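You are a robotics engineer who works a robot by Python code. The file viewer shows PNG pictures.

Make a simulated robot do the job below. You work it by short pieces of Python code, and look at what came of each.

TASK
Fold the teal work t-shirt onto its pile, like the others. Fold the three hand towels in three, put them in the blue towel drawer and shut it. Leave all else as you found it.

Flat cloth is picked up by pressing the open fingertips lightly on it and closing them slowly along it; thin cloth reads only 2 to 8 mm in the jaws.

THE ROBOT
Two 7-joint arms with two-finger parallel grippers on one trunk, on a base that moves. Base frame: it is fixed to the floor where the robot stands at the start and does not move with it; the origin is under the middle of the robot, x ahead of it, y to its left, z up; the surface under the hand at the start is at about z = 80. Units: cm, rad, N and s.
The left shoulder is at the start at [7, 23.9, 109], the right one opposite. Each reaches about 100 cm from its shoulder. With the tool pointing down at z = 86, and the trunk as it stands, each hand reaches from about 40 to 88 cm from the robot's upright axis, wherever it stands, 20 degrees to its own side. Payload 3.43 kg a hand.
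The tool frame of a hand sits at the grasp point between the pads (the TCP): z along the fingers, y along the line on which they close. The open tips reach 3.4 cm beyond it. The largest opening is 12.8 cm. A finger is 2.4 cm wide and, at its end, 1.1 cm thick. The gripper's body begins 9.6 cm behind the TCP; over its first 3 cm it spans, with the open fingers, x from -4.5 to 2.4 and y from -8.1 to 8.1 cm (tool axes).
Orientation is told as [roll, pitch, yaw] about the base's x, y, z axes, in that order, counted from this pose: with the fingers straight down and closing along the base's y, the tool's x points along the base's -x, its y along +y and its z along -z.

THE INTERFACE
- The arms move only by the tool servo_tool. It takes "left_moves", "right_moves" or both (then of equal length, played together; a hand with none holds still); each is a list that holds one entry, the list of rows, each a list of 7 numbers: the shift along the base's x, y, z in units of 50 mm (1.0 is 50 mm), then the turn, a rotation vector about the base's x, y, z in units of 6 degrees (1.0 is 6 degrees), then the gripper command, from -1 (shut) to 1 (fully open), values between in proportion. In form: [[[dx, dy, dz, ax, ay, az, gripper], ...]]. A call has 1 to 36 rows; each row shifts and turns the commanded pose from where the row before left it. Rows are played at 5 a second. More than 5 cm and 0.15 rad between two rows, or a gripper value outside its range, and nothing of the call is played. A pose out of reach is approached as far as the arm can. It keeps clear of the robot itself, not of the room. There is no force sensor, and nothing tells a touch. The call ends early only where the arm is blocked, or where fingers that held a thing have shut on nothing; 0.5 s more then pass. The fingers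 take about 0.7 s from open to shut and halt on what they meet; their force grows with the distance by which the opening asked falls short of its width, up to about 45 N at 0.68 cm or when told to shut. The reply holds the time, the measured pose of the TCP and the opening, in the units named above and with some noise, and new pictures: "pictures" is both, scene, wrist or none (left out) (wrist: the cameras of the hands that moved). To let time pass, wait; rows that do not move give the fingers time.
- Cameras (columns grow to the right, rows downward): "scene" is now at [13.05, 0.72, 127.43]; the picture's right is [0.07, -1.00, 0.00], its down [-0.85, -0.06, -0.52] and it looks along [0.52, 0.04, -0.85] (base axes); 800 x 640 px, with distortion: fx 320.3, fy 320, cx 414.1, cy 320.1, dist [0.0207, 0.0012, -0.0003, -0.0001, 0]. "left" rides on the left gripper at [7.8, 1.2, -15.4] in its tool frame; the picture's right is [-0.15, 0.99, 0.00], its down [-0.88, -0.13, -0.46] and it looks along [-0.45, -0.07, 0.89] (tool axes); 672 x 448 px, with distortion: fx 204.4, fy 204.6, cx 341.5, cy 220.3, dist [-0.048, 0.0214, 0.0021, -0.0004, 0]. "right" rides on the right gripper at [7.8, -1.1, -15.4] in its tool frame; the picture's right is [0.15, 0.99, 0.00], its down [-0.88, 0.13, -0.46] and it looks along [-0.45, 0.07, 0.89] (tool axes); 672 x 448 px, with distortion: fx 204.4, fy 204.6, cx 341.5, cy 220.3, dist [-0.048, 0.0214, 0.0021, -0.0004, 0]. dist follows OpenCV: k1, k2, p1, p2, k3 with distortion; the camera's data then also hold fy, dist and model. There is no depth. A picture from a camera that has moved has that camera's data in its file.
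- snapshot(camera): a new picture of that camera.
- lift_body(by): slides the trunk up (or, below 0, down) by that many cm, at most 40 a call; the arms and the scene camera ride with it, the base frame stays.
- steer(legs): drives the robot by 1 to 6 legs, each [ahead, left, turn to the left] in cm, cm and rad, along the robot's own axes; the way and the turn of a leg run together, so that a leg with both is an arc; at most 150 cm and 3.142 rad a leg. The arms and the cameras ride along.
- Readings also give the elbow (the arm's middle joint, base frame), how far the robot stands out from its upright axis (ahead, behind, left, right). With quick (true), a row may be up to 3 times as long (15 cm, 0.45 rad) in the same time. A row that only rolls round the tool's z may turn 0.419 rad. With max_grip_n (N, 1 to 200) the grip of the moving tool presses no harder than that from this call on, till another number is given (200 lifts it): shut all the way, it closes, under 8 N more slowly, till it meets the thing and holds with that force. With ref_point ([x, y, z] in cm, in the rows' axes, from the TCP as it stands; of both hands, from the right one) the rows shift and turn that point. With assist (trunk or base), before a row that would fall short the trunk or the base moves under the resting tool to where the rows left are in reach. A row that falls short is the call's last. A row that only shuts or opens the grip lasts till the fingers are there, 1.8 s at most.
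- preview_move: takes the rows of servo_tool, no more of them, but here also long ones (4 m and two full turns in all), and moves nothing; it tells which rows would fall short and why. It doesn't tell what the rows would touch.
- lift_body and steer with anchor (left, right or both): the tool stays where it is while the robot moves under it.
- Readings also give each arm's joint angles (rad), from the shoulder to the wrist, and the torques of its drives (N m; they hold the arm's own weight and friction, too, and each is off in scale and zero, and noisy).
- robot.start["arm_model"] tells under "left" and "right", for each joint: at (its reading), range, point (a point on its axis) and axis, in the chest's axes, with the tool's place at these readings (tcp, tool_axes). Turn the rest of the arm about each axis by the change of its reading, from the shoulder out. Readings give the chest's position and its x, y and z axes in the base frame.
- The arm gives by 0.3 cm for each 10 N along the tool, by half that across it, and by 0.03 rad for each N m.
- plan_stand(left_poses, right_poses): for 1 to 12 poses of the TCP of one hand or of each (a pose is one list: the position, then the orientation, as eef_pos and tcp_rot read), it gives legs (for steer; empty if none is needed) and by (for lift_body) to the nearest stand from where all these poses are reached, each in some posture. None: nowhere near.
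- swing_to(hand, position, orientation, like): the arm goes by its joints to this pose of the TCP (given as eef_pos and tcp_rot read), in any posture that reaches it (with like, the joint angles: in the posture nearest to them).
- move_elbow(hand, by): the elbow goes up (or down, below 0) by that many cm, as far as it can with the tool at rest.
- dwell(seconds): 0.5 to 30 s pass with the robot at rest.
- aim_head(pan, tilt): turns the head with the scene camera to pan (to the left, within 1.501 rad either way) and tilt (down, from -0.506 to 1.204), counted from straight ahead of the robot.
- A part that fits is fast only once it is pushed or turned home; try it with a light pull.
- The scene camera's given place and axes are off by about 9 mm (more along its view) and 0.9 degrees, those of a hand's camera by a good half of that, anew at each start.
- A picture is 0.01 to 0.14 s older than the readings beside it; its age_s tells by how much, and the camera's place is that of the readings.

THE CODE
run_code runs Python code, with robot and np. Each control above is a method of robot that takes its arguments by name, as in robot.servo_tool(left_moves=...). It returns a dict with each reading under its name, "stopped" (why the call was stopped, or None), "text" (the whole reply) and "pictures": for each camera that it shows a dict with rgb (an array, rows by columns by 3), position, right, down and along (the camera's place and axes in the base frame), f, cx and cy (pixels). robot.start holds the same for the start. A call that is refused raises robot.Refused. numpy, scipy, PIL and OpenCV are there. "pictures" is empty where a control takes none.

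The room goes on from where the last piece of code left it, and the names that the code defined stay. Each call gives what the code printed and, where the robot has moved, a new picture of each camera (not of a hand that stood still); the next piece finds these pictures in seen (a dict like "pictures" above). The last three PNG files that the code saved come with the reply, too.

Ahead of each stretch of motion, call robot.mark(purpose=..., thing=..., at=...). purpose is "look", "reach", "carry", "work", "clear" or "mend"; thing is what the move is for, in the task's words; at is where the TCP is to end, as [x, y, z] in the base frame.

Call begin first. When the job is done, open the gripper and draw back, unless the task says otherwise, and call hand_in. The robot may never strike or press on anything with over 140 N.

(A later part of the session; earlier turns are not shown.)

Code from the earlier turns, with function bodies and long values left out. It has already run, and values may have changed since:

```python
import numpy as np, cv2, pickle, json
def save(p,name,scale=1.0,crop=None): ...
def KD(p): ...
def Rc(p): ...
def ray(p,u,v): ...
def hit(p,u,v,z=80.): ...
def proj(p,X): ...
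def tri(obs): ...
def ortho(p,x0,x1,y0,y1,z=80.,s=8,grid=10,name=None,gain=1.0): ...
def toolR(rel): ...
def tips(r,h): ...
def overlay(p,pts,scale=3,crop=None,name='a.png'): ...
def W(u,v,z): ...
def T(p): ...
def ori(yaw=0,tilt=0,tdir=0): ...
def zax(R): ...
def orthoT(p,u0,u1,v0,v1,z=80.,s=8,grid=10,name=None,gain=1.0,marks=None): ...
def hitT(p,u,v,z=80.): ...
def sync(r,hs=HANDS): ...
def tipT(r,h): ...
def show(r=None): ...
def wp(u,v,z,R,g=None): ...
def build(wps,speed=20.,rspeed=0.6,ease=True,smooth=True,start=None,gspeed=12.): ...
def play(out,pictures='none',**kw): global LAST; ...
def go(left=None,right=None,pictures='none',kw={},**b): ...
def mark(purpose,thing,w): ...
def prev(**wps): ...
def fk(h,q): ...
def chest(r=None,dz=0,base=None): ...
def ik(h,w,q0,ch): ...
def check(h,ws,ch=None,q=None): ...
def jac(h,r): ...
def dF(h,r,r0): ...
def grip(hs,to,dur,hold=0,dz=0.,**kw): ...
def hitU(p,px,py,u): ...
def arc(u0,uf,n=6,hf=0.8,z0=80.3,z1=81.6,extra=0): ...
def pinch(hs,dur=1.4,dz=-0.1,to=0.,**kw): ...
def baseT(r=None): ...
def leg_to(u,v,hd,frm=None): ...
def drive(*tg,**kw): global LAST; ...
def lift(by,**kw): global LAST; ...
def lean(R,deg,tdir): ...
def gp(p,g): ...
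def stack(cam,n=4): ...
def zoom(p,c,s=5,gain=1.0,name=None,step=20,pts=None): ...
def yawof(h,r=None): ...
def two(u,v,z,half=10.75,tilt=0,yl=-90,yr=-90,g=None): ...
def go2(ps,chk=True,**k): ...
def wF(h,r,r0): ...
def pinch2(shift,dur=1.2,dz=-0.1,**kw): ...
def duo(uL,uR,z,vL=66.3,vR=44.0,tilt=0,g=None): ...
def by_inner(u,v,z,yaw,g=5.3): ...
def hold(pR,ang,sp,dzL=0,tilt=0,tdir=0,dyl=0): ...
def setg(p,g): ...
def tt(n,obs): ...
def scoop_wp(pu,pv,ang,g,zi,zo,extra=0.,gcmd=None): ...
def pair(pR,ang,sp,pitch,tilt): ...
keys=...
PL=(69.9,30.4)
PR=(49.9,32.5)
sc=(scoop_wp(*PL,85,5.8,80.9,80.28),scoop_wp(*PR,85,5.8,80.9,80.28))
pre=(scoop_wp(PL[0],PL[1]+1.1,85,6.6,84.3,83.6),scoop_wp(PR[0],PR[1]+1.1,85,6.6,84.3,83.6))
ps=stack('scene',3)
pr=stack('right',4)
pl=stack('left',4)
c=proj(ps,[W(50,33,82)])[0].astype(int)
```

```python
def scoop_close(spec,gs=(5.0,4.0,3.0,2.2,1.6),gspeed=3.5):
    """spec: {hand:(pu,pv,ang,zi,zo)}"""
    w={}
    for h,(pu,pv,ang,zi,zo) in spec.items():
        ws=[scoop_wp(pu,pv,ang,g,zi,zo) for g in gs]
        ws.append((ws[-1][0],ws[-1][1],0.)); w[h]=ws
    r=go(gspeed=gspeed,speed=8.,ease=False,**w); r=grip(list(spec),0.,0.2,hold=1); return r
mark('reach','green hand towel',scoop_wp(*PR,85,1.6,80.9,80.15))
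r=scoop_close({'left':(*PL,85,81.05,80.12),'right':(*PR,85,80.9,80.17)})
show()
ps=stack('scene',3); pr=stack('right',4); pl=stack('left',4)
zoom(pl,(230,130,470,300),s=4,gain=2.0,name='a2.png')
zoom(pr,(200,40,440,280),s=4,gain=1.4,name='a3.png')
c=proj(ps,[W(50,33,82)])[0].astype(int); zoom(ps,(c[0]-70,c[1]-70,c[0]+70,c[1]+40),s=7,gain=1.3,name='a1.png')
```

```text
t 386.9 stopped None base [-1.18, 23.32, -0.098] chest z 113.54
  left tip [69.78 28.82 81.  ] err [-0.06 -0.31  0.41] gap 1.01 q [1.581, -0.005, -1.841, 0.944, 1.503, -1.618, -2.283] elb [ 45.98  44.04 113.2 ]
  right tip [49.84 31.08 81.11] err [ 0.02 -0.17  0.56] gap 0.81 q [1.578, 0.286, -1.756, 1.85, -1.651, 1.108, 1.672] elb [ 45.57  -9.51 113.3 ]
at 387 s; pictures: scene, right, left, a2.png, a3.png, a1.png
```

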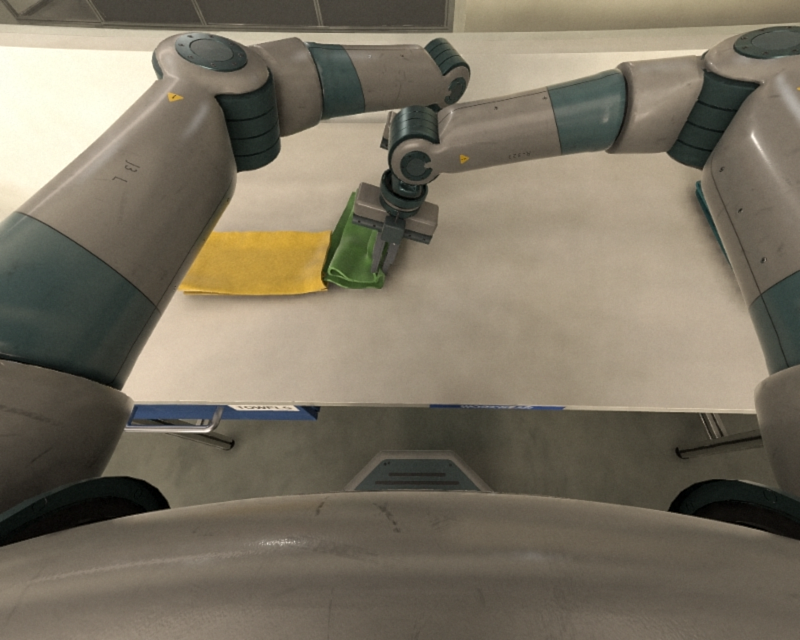

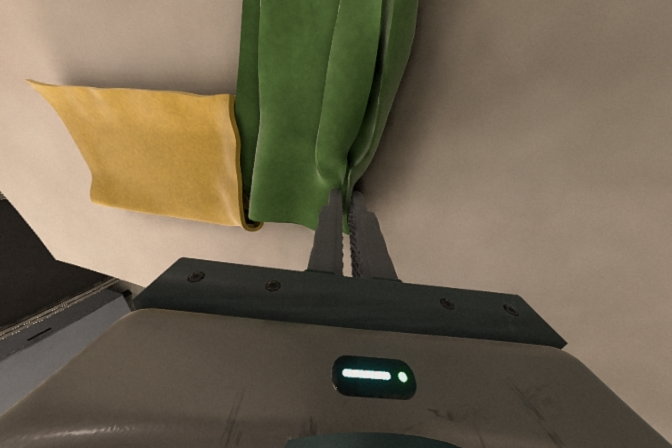

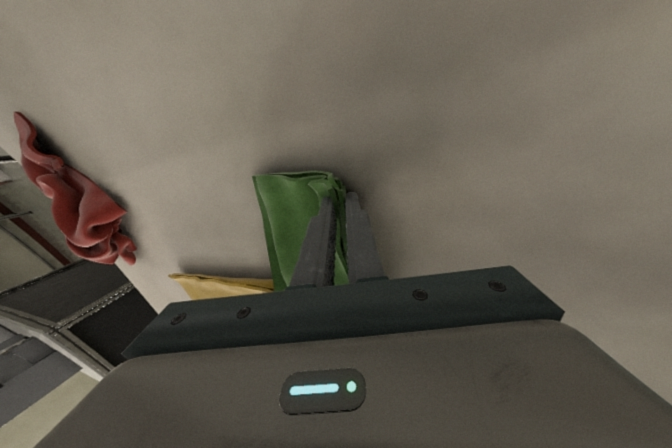

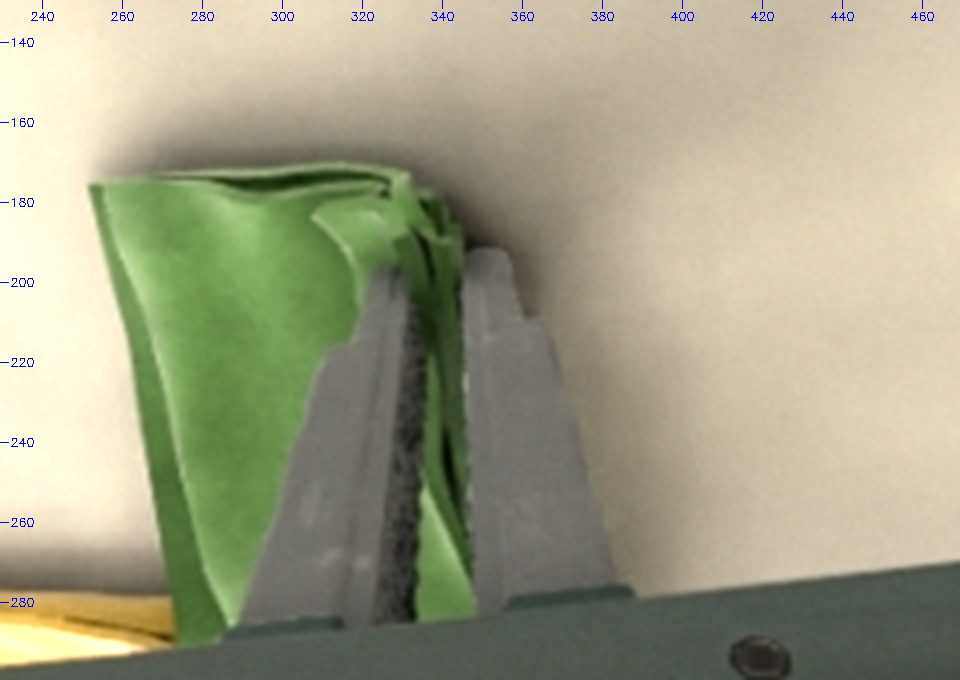

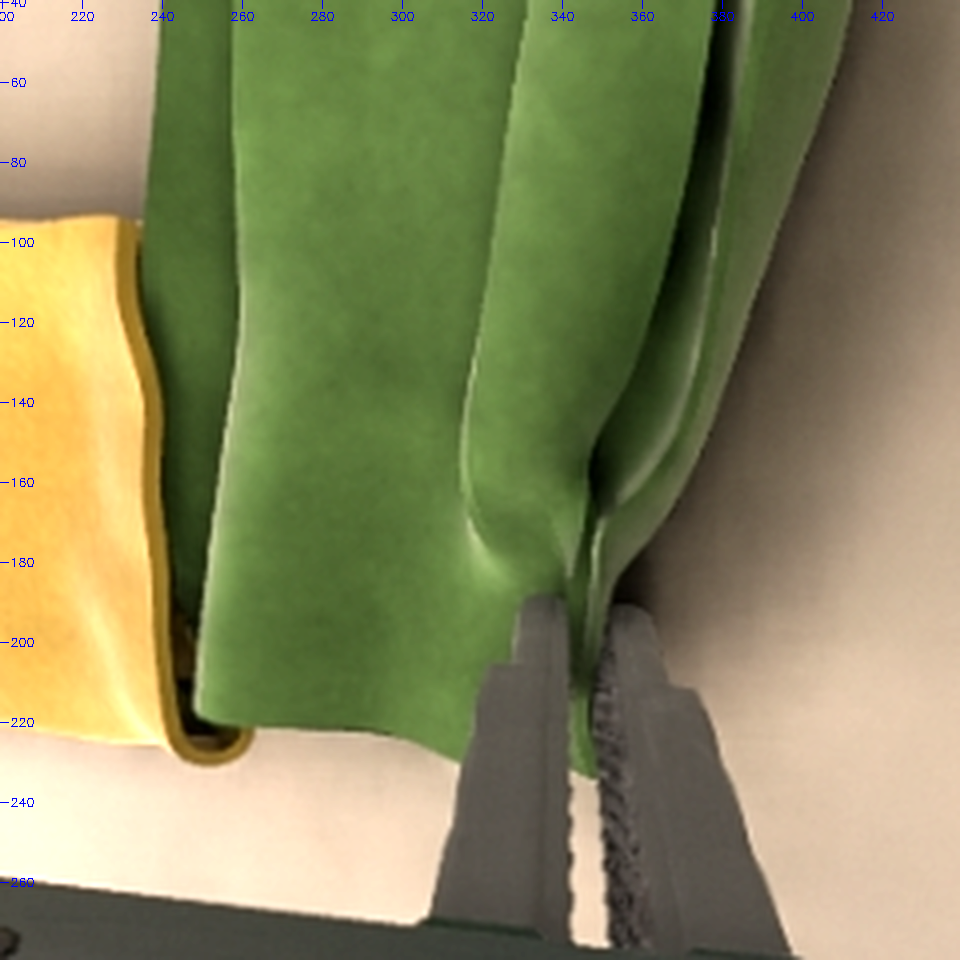

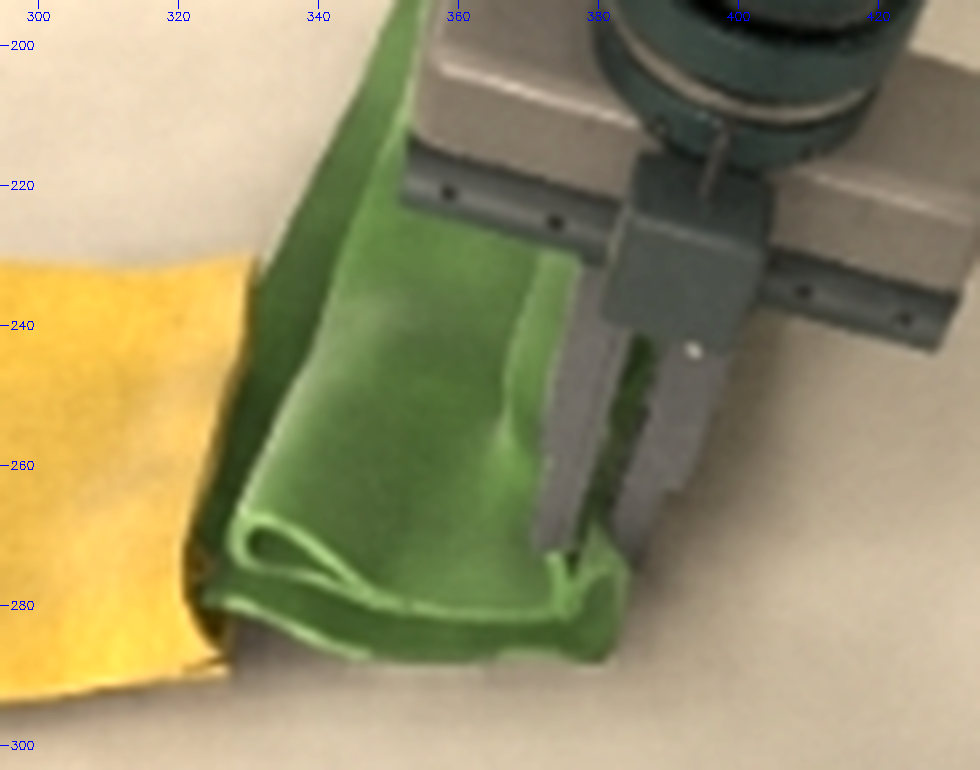

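```python
S2=20.1
ps_=[pair((49.4,33.3,86),-6,S2,5,16),pair((48,36.3,89.5),-6,S2,16,16),pair((46,38,90.3),-3,S2,28,16)]
mark('carry','green hand towel',pair((56,43.3,82.8),90,S2,0,14)[1])
r=go2(ps_,speed=10.)
show()
ps=stack('scene',3); pr=stack('right',4); pl=stack('left',4)
zoom(pl,(200,100,470,300),s=4,gain=2.0,name='a2.png')
zoom(pr,(180,0,440,280),s=4,gain=1.4,name='a3.png')
c=proj(ps,[W(52,41,86)])[0].astype(int); zoom(ps,(c[0]-80,c[1]-100,c[0]+80,c[1]+70),s=6,gain=1.3,name='a1.png')
```

```text
t 390.3 stopped None base [-1.18, 23.32, -0.098] chest z 113.57
  left tip [63.7  37.12 99.64] err [-0.01  0.05 -0.09] gap 0.97 q [1.908, 0.436, -1.761, 1.869, 1.319, -1.62, -1.719] elb [ 41.19  62.53 126.3 ]
  right tip [46.02 37.99 90.22] err [ 0.03 -0.03 -0.09] gap 0.73 q [1.801, 0.04, -1.784, 2.136, -2.063, 1.318, 2.203] elb [ 45.46   0.94 122.8 ]
at 391 s; pictures: scene, right, left, a2.png, a3.png, a1.png
```

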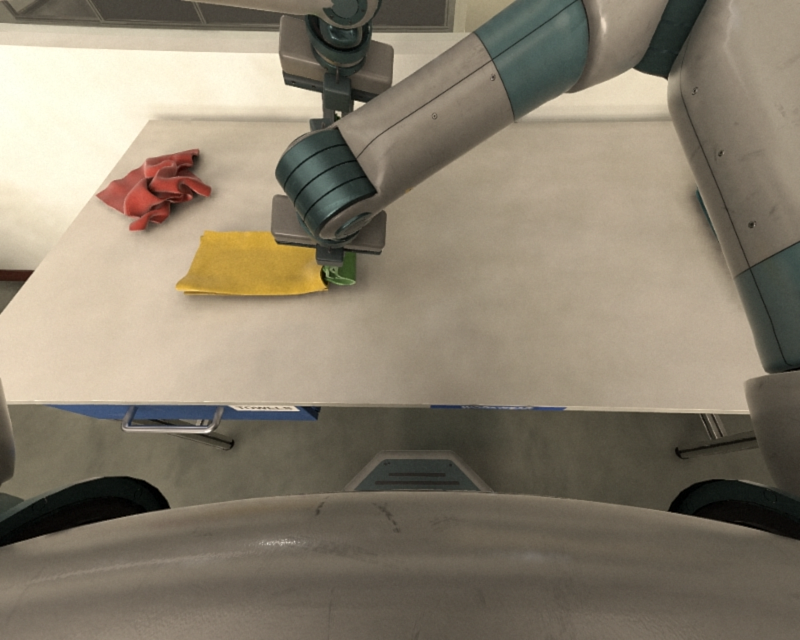

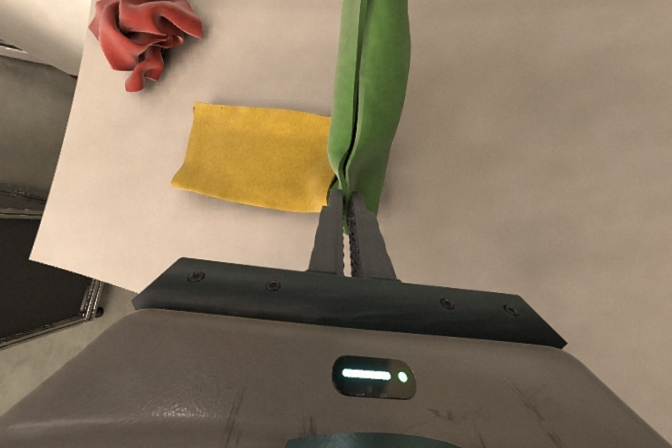

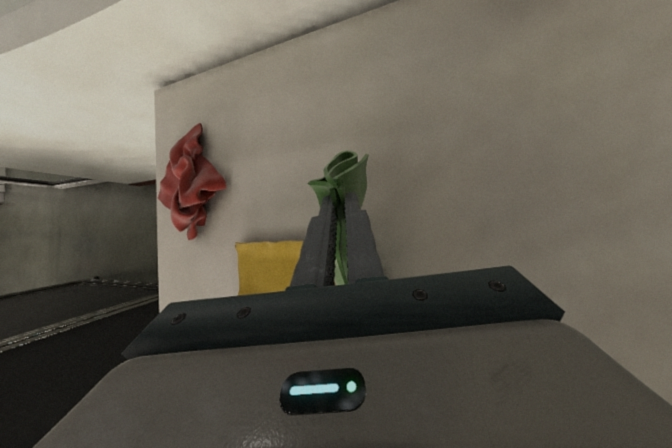

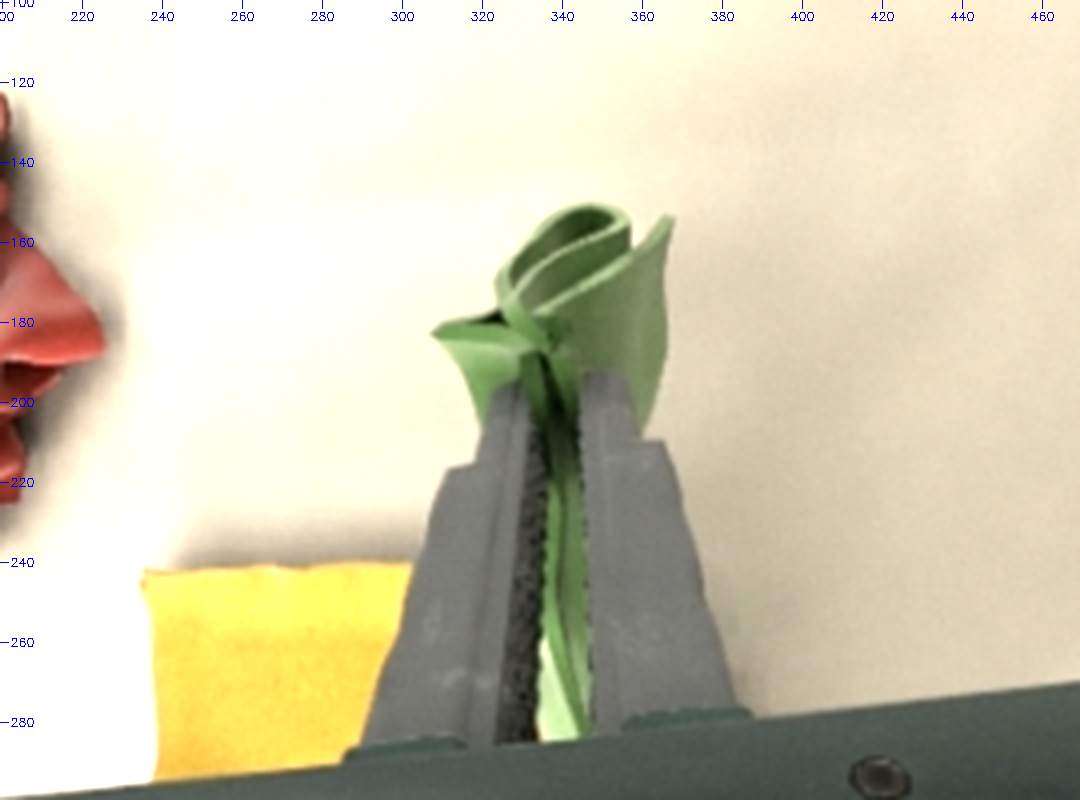

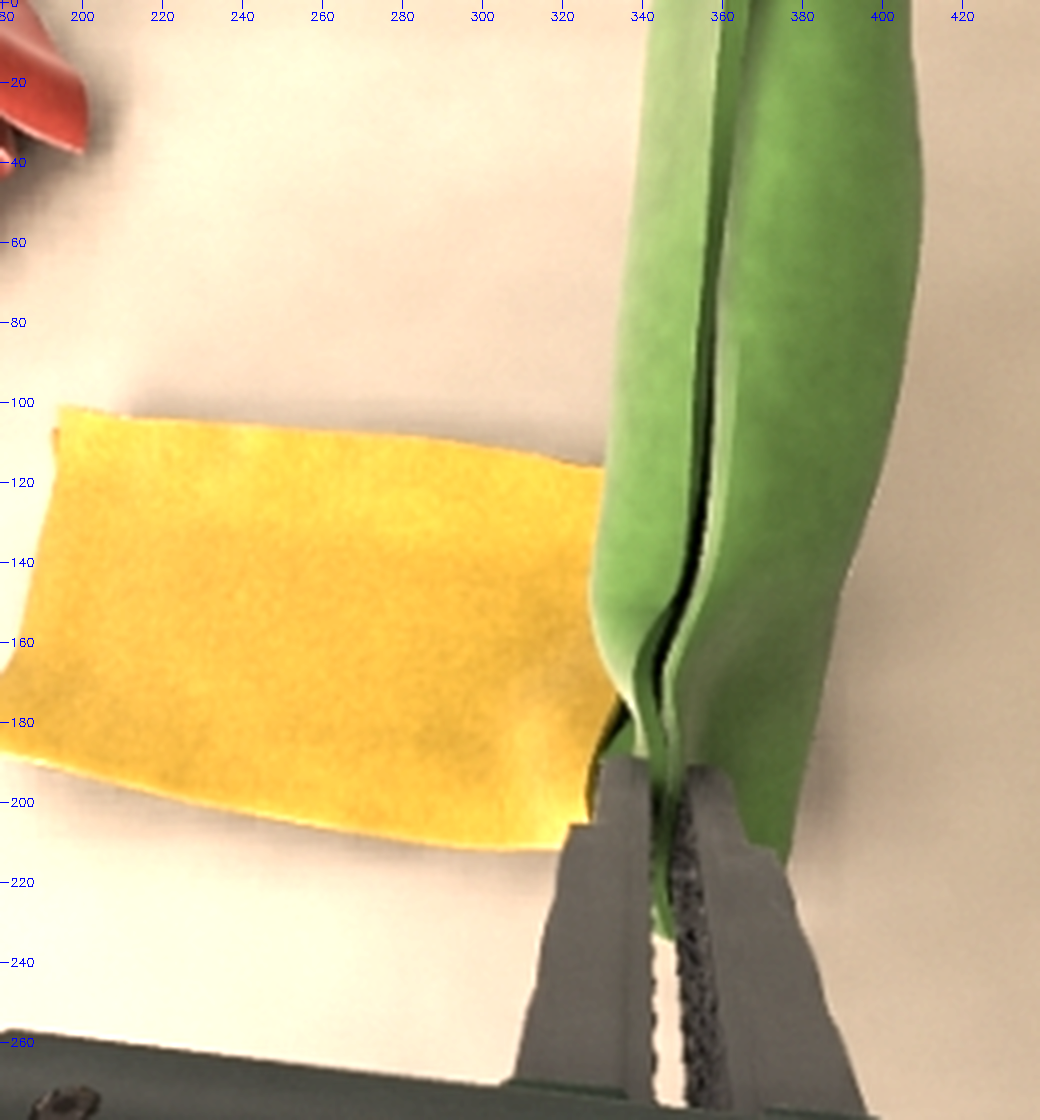

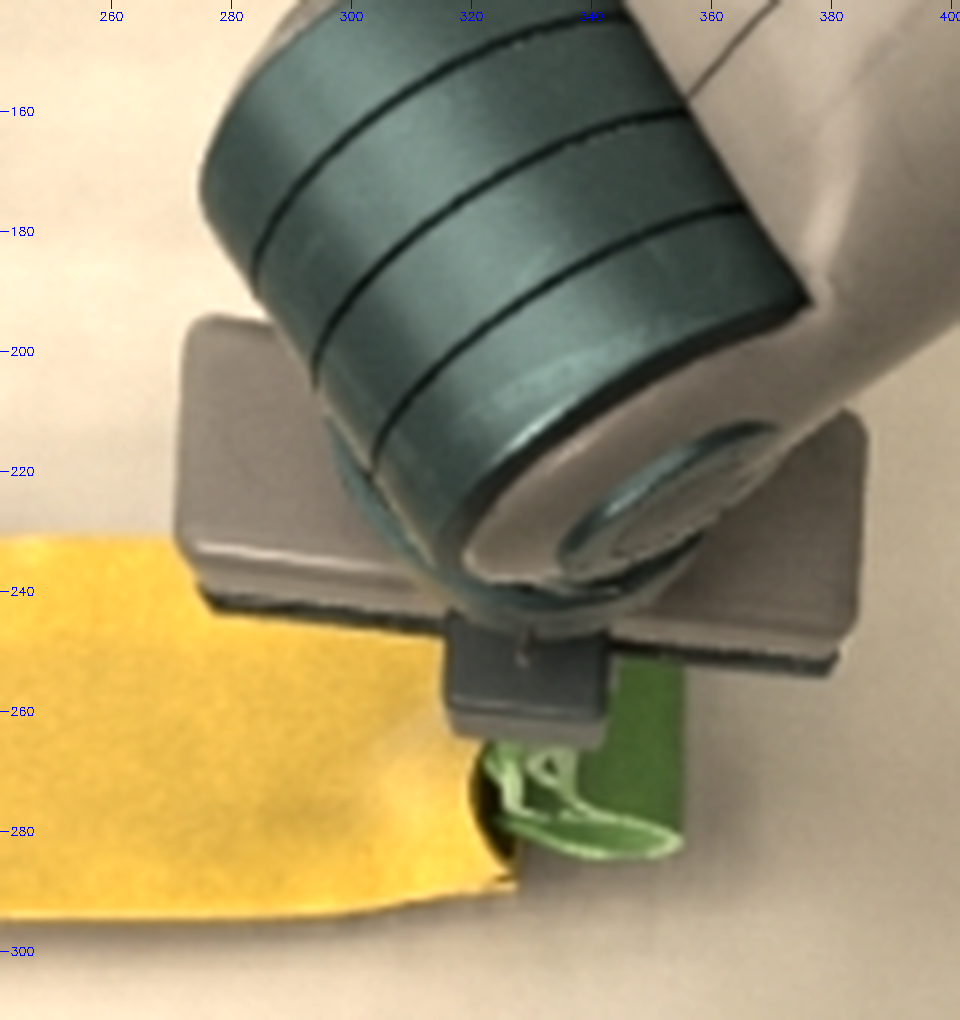

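```python
ps_=[pair((45.2,37.8,93.0),8,S2,28,16),pair((47.6,36.8,93.3),48,S2,28,16),pair((48.6,38.8,93.5),84,S2,22,16),pair((46.8,42.0,94.0),97,S2,9,16)]
mark('carry','green hand towel',pair((59,43.3,83),93,S2,0,16)[1])
r=go2(ps_,speed=14.,rspeed=0.55)
show()
ps=stack('scene',3); pr=stack('right',4); pl=stack('left',4)
zoom(pl,(200,100,470,300),s=4,gain=2.0,name='a2.png')
zoom(pr,(200,0,460,280),s=4,gain=1.4,name='a3.png')
c=proj(ps,[W(48,54,86)])[0].astype(int); zoom(ps,(c[0]-120,c[1]-100,c[0]+110,c[1]+60),s=5,gain=1.3,name='a1.png')
```

```text
t 395.0 stopped None base [-1.18, 23.31, -0.098] chest z 113.56
  left tip [44.34 61.68 97.08] err [-0.02 -0.01 -0.07] gap 0.95 q [2.131, 0.956, -2.089, 1.881, 1.993, -1.728, -0.602] elb [ 26.69  80.59 126.6 ]
  right tip [46.81 41.99 93.94] err [ 0.03 -0.01 -0.07] gap 0.73 q [1.747, -0.079, -1.653, 1.323, -1.061, 1.461, -0.342] elb [ 45.31   6.05 120.8 ]
at 396 s; pictures: scene, right, left, a2.png, a3.png, a1.png
```

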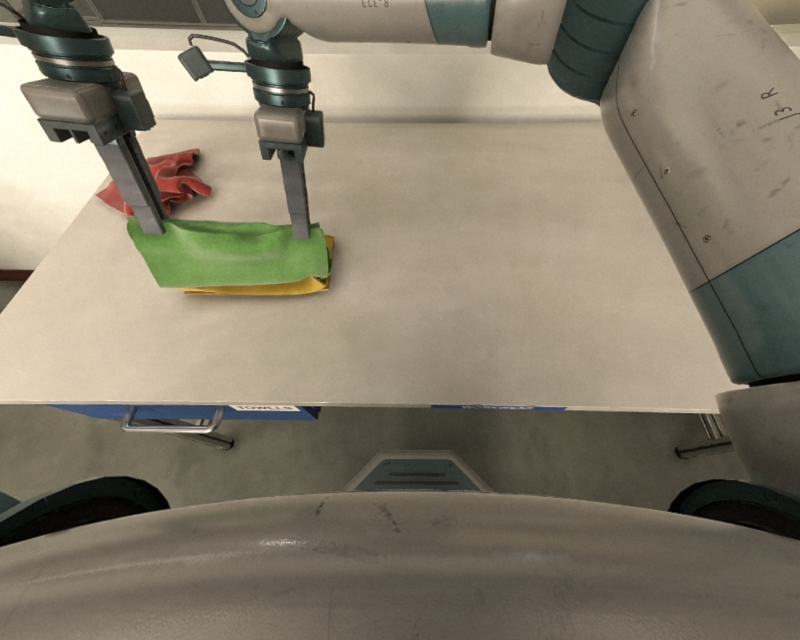

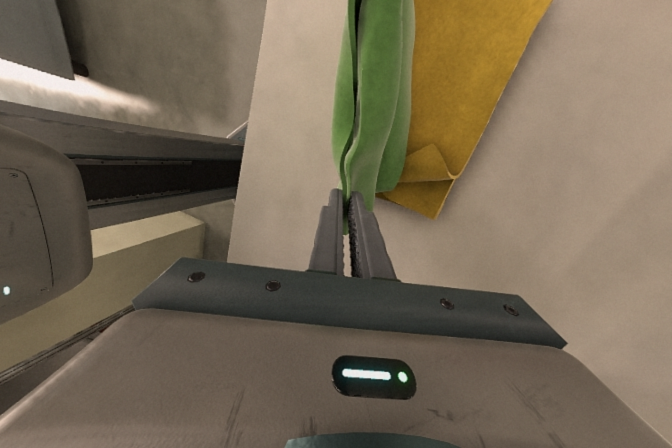

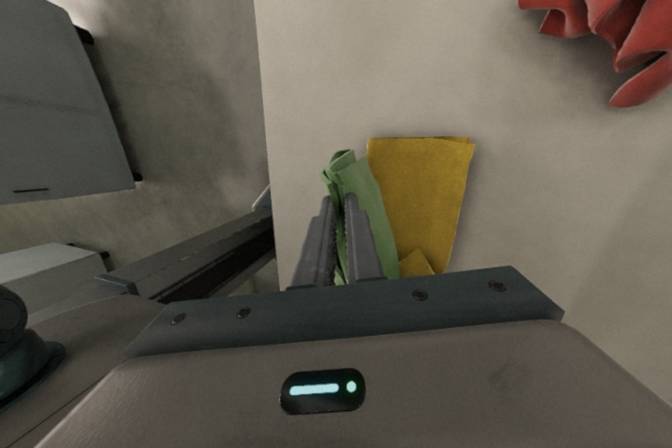

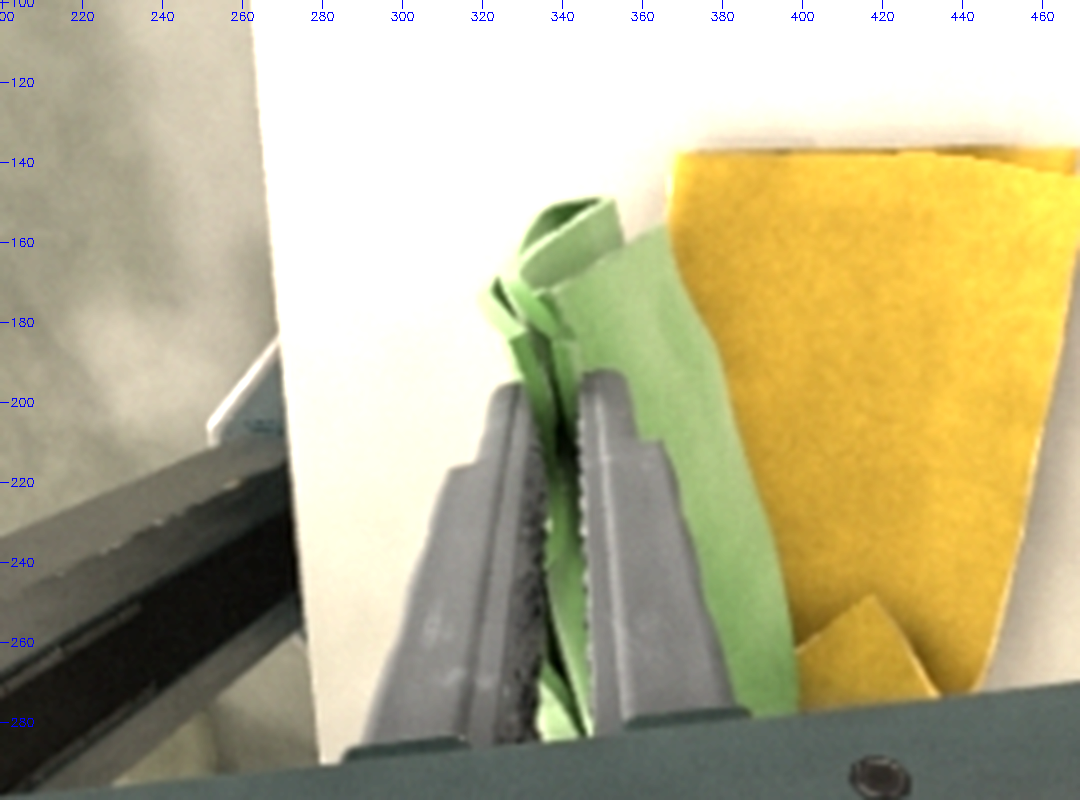

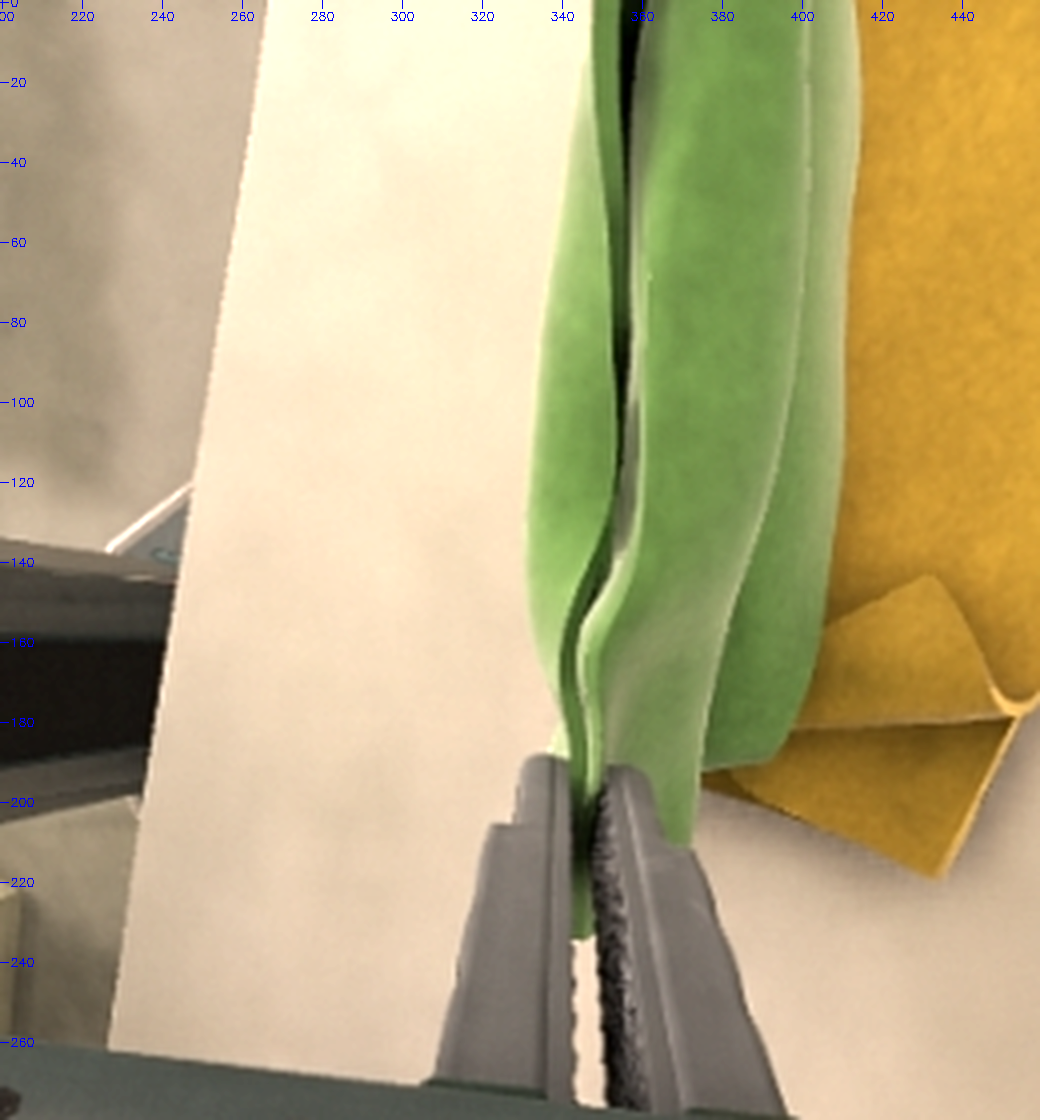

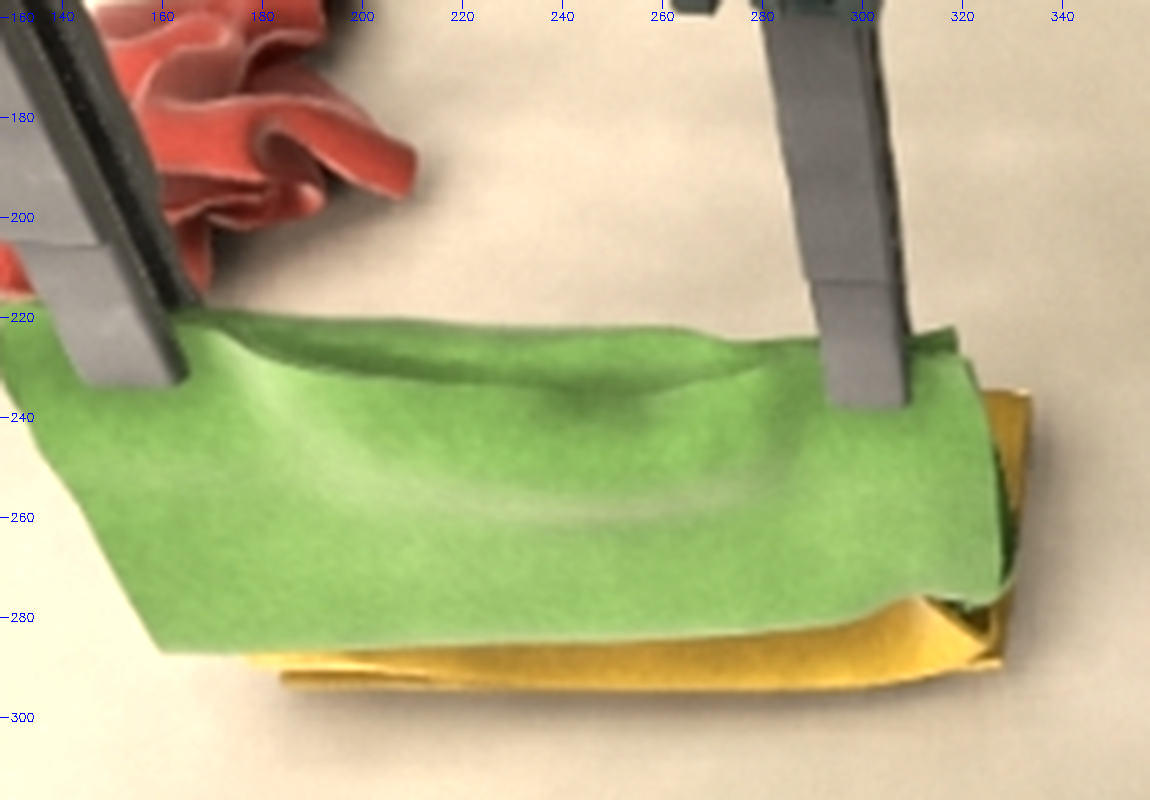

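```python
pr=stack('right',6); pl=stack('left',6)
orthoT(pr,38,68,34,72,z=81.3,s=24,grid=5,name='a1.png',gain=1.4)
orthoT(pl,38,68,34,72,z=81.3,s=24,grid=5,name='a2.png',gain=1.6)
tt('corner',[(pr,432,143),(pl,418,248.5)])
for n,q in dict(corner=(432,143),foldfar=(456,178),foldmid=(400,182),Mcorner=(434,219),edge=(405,156)).items(): print(n,hitT(pr,*q,81.5))
print('H left',T(tri([(pl,366,156),(ps,160,287)])[0]),'fold2',T(tri([(pl,352,150),(ps,160,287)])[0]))
```

```text
corner [53.71 51.18 82.8 ] [0.07, 0.07]
corner [53.93 51.35 81.5 ]
foldfar [58.84 48.08 81.5 ]
foldmid [51.92 44.96 81.5 ]
Mcorner [58.63 41.61 81.5 ]
edge [51.18 48.62 81.5 ]
H left [43.03 66.88 85.09] fold2 [41.85 67.01 85.72]
at 396 s; pictures: a1.png, a2.png
```

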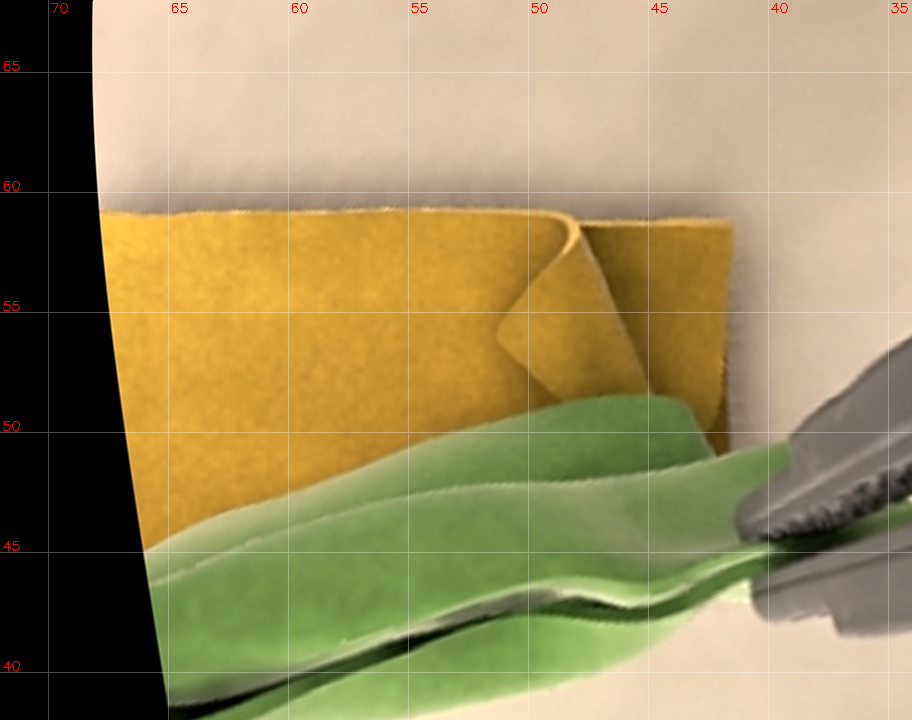

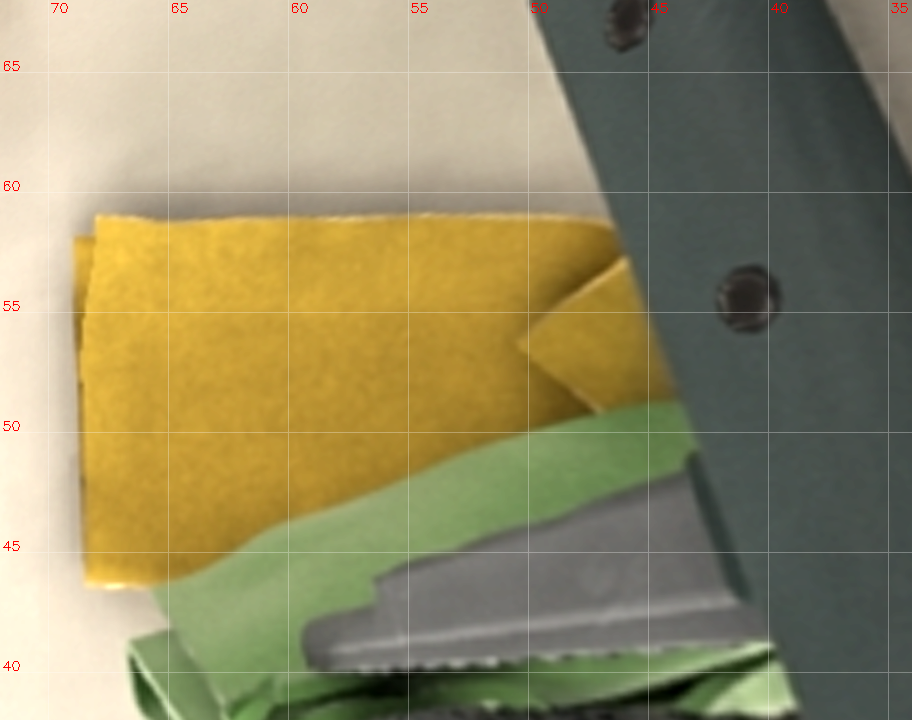

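```python
def PO(ang,pitch,tilt): return lean(lean(ori(ang-180),tilt,ang+90),pitch,ang)
Lw=[wp(46.2,62.8,95.2,PO(94,4,16)),wp(52,63.5,89.4,PO(90,-2,16)),wp(58.3,63.5,82.9,PO(88,-4,16))]
Rw=[wp(47,43,94,PO(93,4,10)),wp(48,44.6,93,PO(84,-2,-3)),wp(49,48.2,91.3,PO(76,-5,-16))]
br=[wp(56.5,55,82.3,PO(90,0,35)),wp(58.5,41.5,82.2,PO(90,0,35))]
ch=chest(base=(-3.65,35,0.5,113.5))
check('left',Lw+br,ch); check('right',Rw+[wp(59.5,43.3,83,PO(90,0,16))],ch)
mark('carry','green hand towel',Lw[-1])
r=drive((-3.65,35,0.3),anchor='both'); show()
```

```text
left [46.2 62.8 95.2] err 0.0 [ 2.03  0.78 -2.02  1.85  2.06 -1.58 -0.55] elbow [ 32.  87. 127.]
left [52.  63.5 89.4] err 0.0 [ 1.88  0.75 -2.02  1.65  2.01 -1.5  -0.8 ] elbow [ 35.  86. 123.]
left [58.3 63.5 82.9] err 0.0 [ 1.73  0.64 -2.01  1.37  2.   -1.46 -1.  ] elbow [ 38.  82. 118.]
left [56.5 55.  82.3] err 0.0 [ 1.62  0.35 -2.    1.02  2.18 -1.75 -0.98] elbow [ 44.  71. 114.]
left [58.5 41.5 82.2] err 0.0 [ 1.56  0.05 -1.97  0.72  2.23 -1.81 -0.95] elbow [ 46.  58. 112.]
right [47. 43. 94.] err 0.0 [ 1.81  0.14 -1.71  1.62 -1.14  1.42 -0.2 ] elbow [ 45.   8. 124.]
right [48.  44.6 93. ] err 0.0 [ 1.9   0.04 -1.8   1.69 -1.31  1.38  0.12] elbow [ 44.  13. 127.]
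right [49.  48.2 91.3] err 0.0 [ 1.94 -0.14 -1.88  1.65 -1.44  1.39  0.4 ] elbow [ 42.  20. 128.]
right [59.5 43.3 83. ] err 0.0 [ 1.57 -0.07 -1.75  0.91 -1.22  1.59 -0.61] elbow [ 46.  17. 113.]
base [-3.24 34.85  0.14] None
t 398.8 stopped None base [0.48, 35.0, -0.104] chest z 113.61
  left tip [44.47 61.64 97.07] err [0. 0. 0.] gap 0.95 q [2.082, 0.745, -2.023, 1.93, 2.093, -1.614, -0.375] elb [ 33.15  86.01 128.8 ]
  right tip [46.8  41.86 93.88] err [0. 0. 0.] gap 0.73 q [1.759, 0.195, -1.667, 1.607, -1.072, 1.445, -0.344] elb [ 45.31   6.05 121.3 ]
at 399 s; pictures: scene
```

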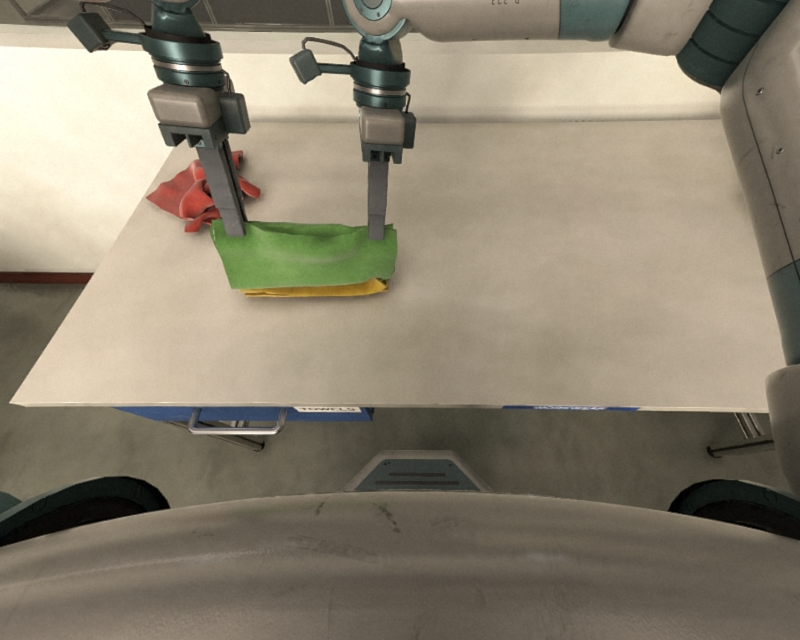

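```python
r=go2(list(zip(Lw,Rw)),speed=9.)
show()
ps=stack('scene',3); pr=stack('right',4); pl=stack('left',4)
zoom(pl,(150,80,470,300),s=3,gain=2.0,name='a2.png')
zoom(pr,(230,0,520,280),s=3,gain=1.4,name='a3.png')
c=proj(ps,[W(50,54,84)])[0].astype(int); zoom(ps,(c[0]-110,c[1]-90,c[0]+110,c[1]+60),s=5,gain=1.3,name='a1.png')
```

```text
t 403.0 stopped None base [0.48, 34.99, -0.104] chest z 113.5
  left tip [58.27 63.5  82.92] err [-0.02  0.01  0.02] gap 0.92 q [1.747, 0.667, -2.005, 1.422, 1.99, -1.457, -0.965] elb [ 38.47  83.26 118.4 ]
  right tip [48.96 48.21 91.26] err [-0.05  0.   -0.04] gap 0.73 q [1.967, -0.136, -1.88, 1.689, -1.438, 1.374, 0.424] elb [ 42.5   20.13 128.8 ]
at 403 s; pictures: scene, right, left, a2.png, a3.png, a1.png
```

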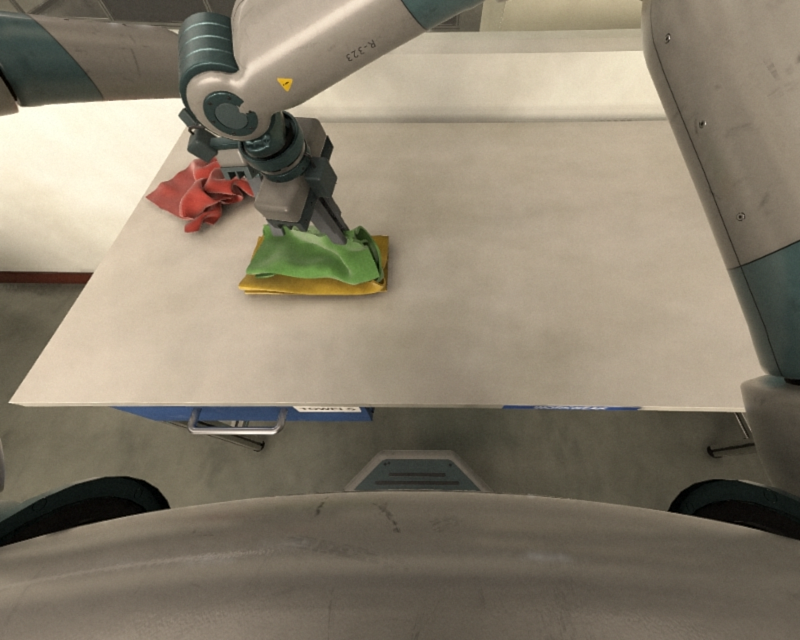

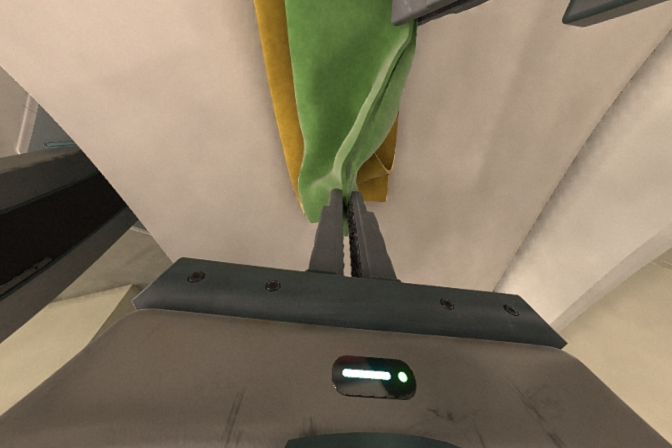

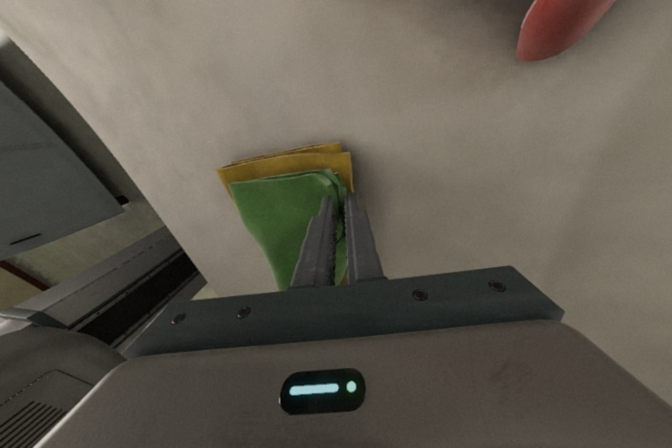

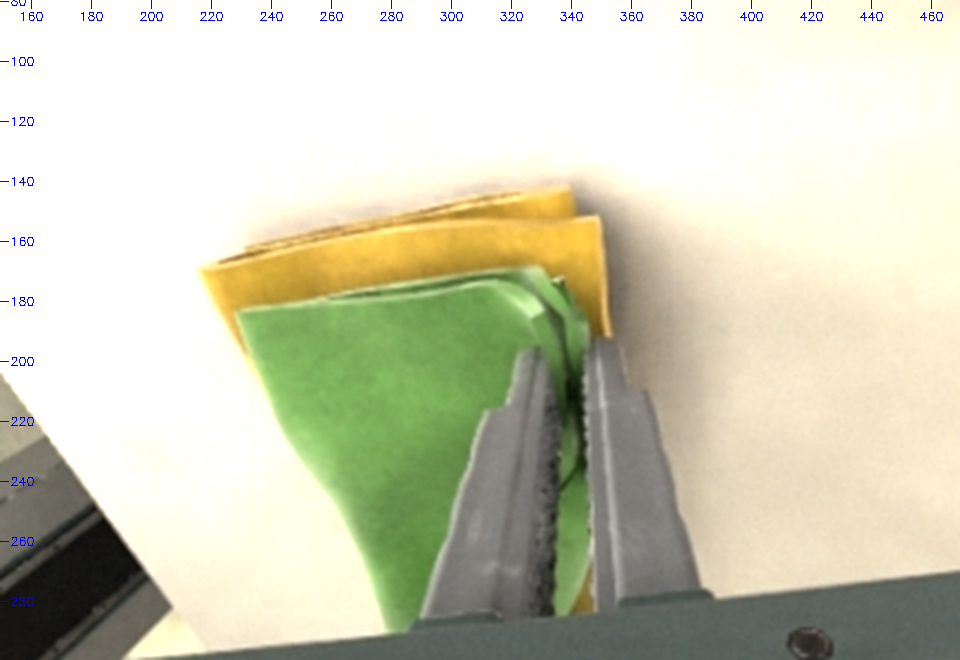

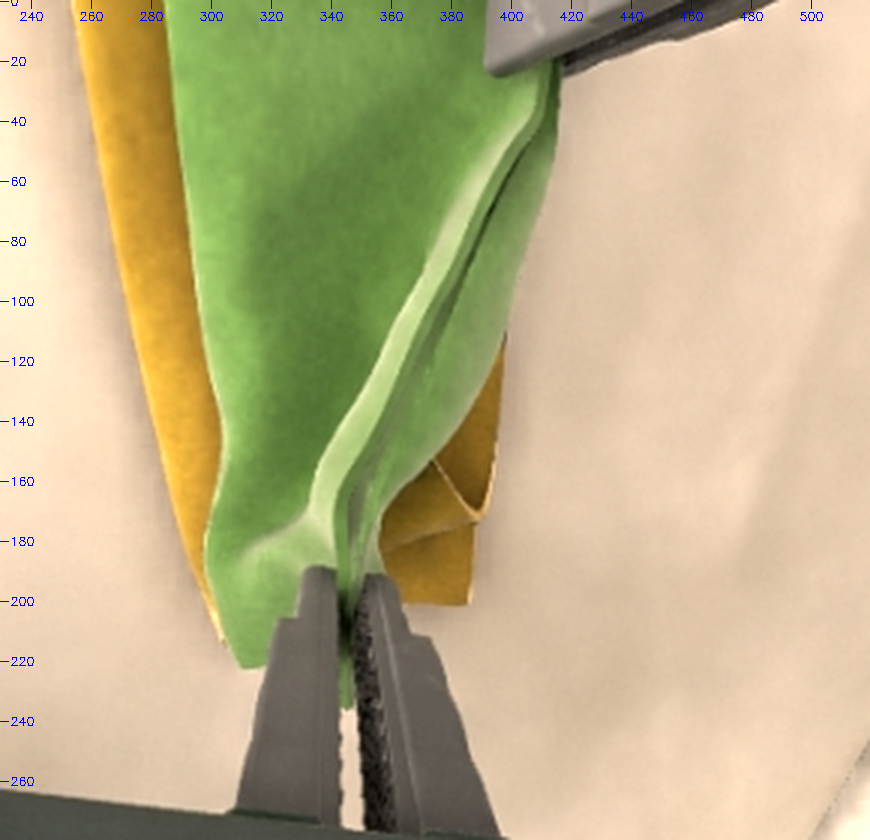

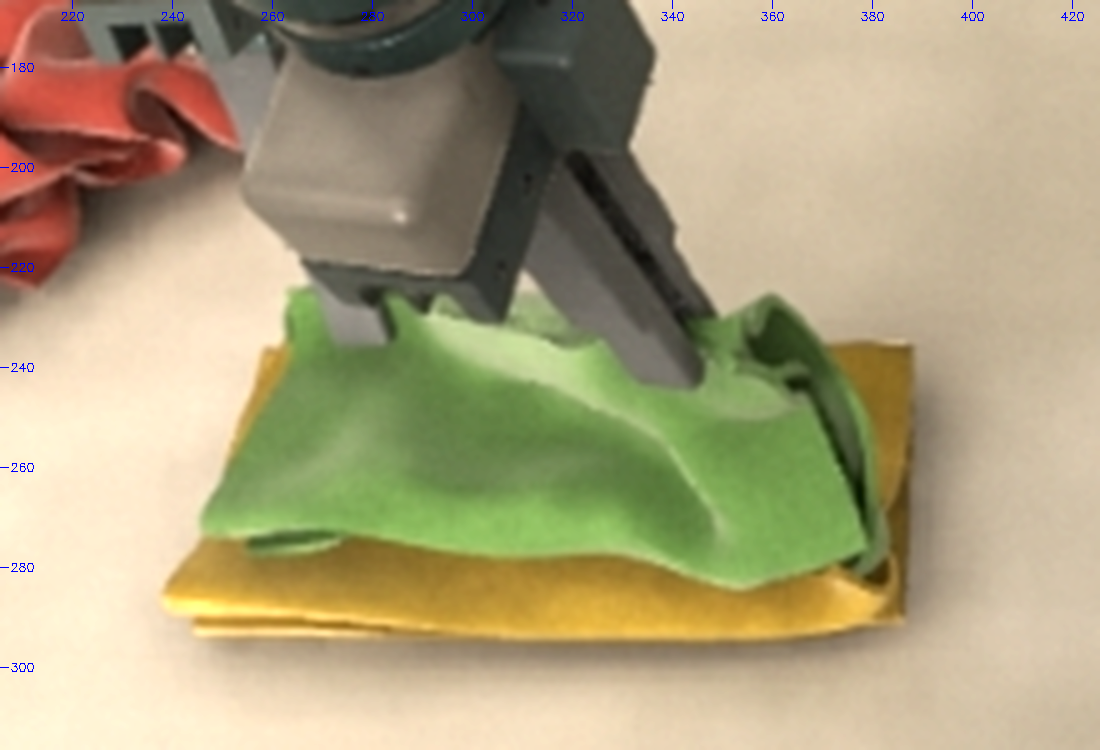

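```python
ps=stack('scene',8); pr=stack('right',6); pl=stack('left',8)
zoom(ps,(230,215,400,305),s=7,gain=1.3,name='a1.png',step=10)
zoom(pl,(205,130,375,300),s=6,gain=1.7,name='a2.png',step=10)
orthoT(pr,38,68,34,72,z=81.8,s=24,grid=5,name='a3.png',gain=1.4)
for q in [(246,271),(255,276),(272,275),(300,277),(330,278),(353,284),(378,276),(239,287),(300,294)]: print(q,hitT(ps,*q,82))
```

```text
(246, 271) [48.32 67.9  82.  ]
(255, 276) [47.13 65.88 82.  ]
(272, 275) [47.39 62.7  82.  ]
(300, 277) [46.94 57.25 82.  ]
(330, 278) [46.73 51.47 82.  ]
(353, 284) [45.33 46.93 82.  ]
(378, 276) [47.25 42.28 82.  ]
(239, 287) [44.53 68.22 82.  ]
(300, 294) [42.99 56.56 82.  ]
at 403 s; pictures: a1.png, a2.png, a3.png
```

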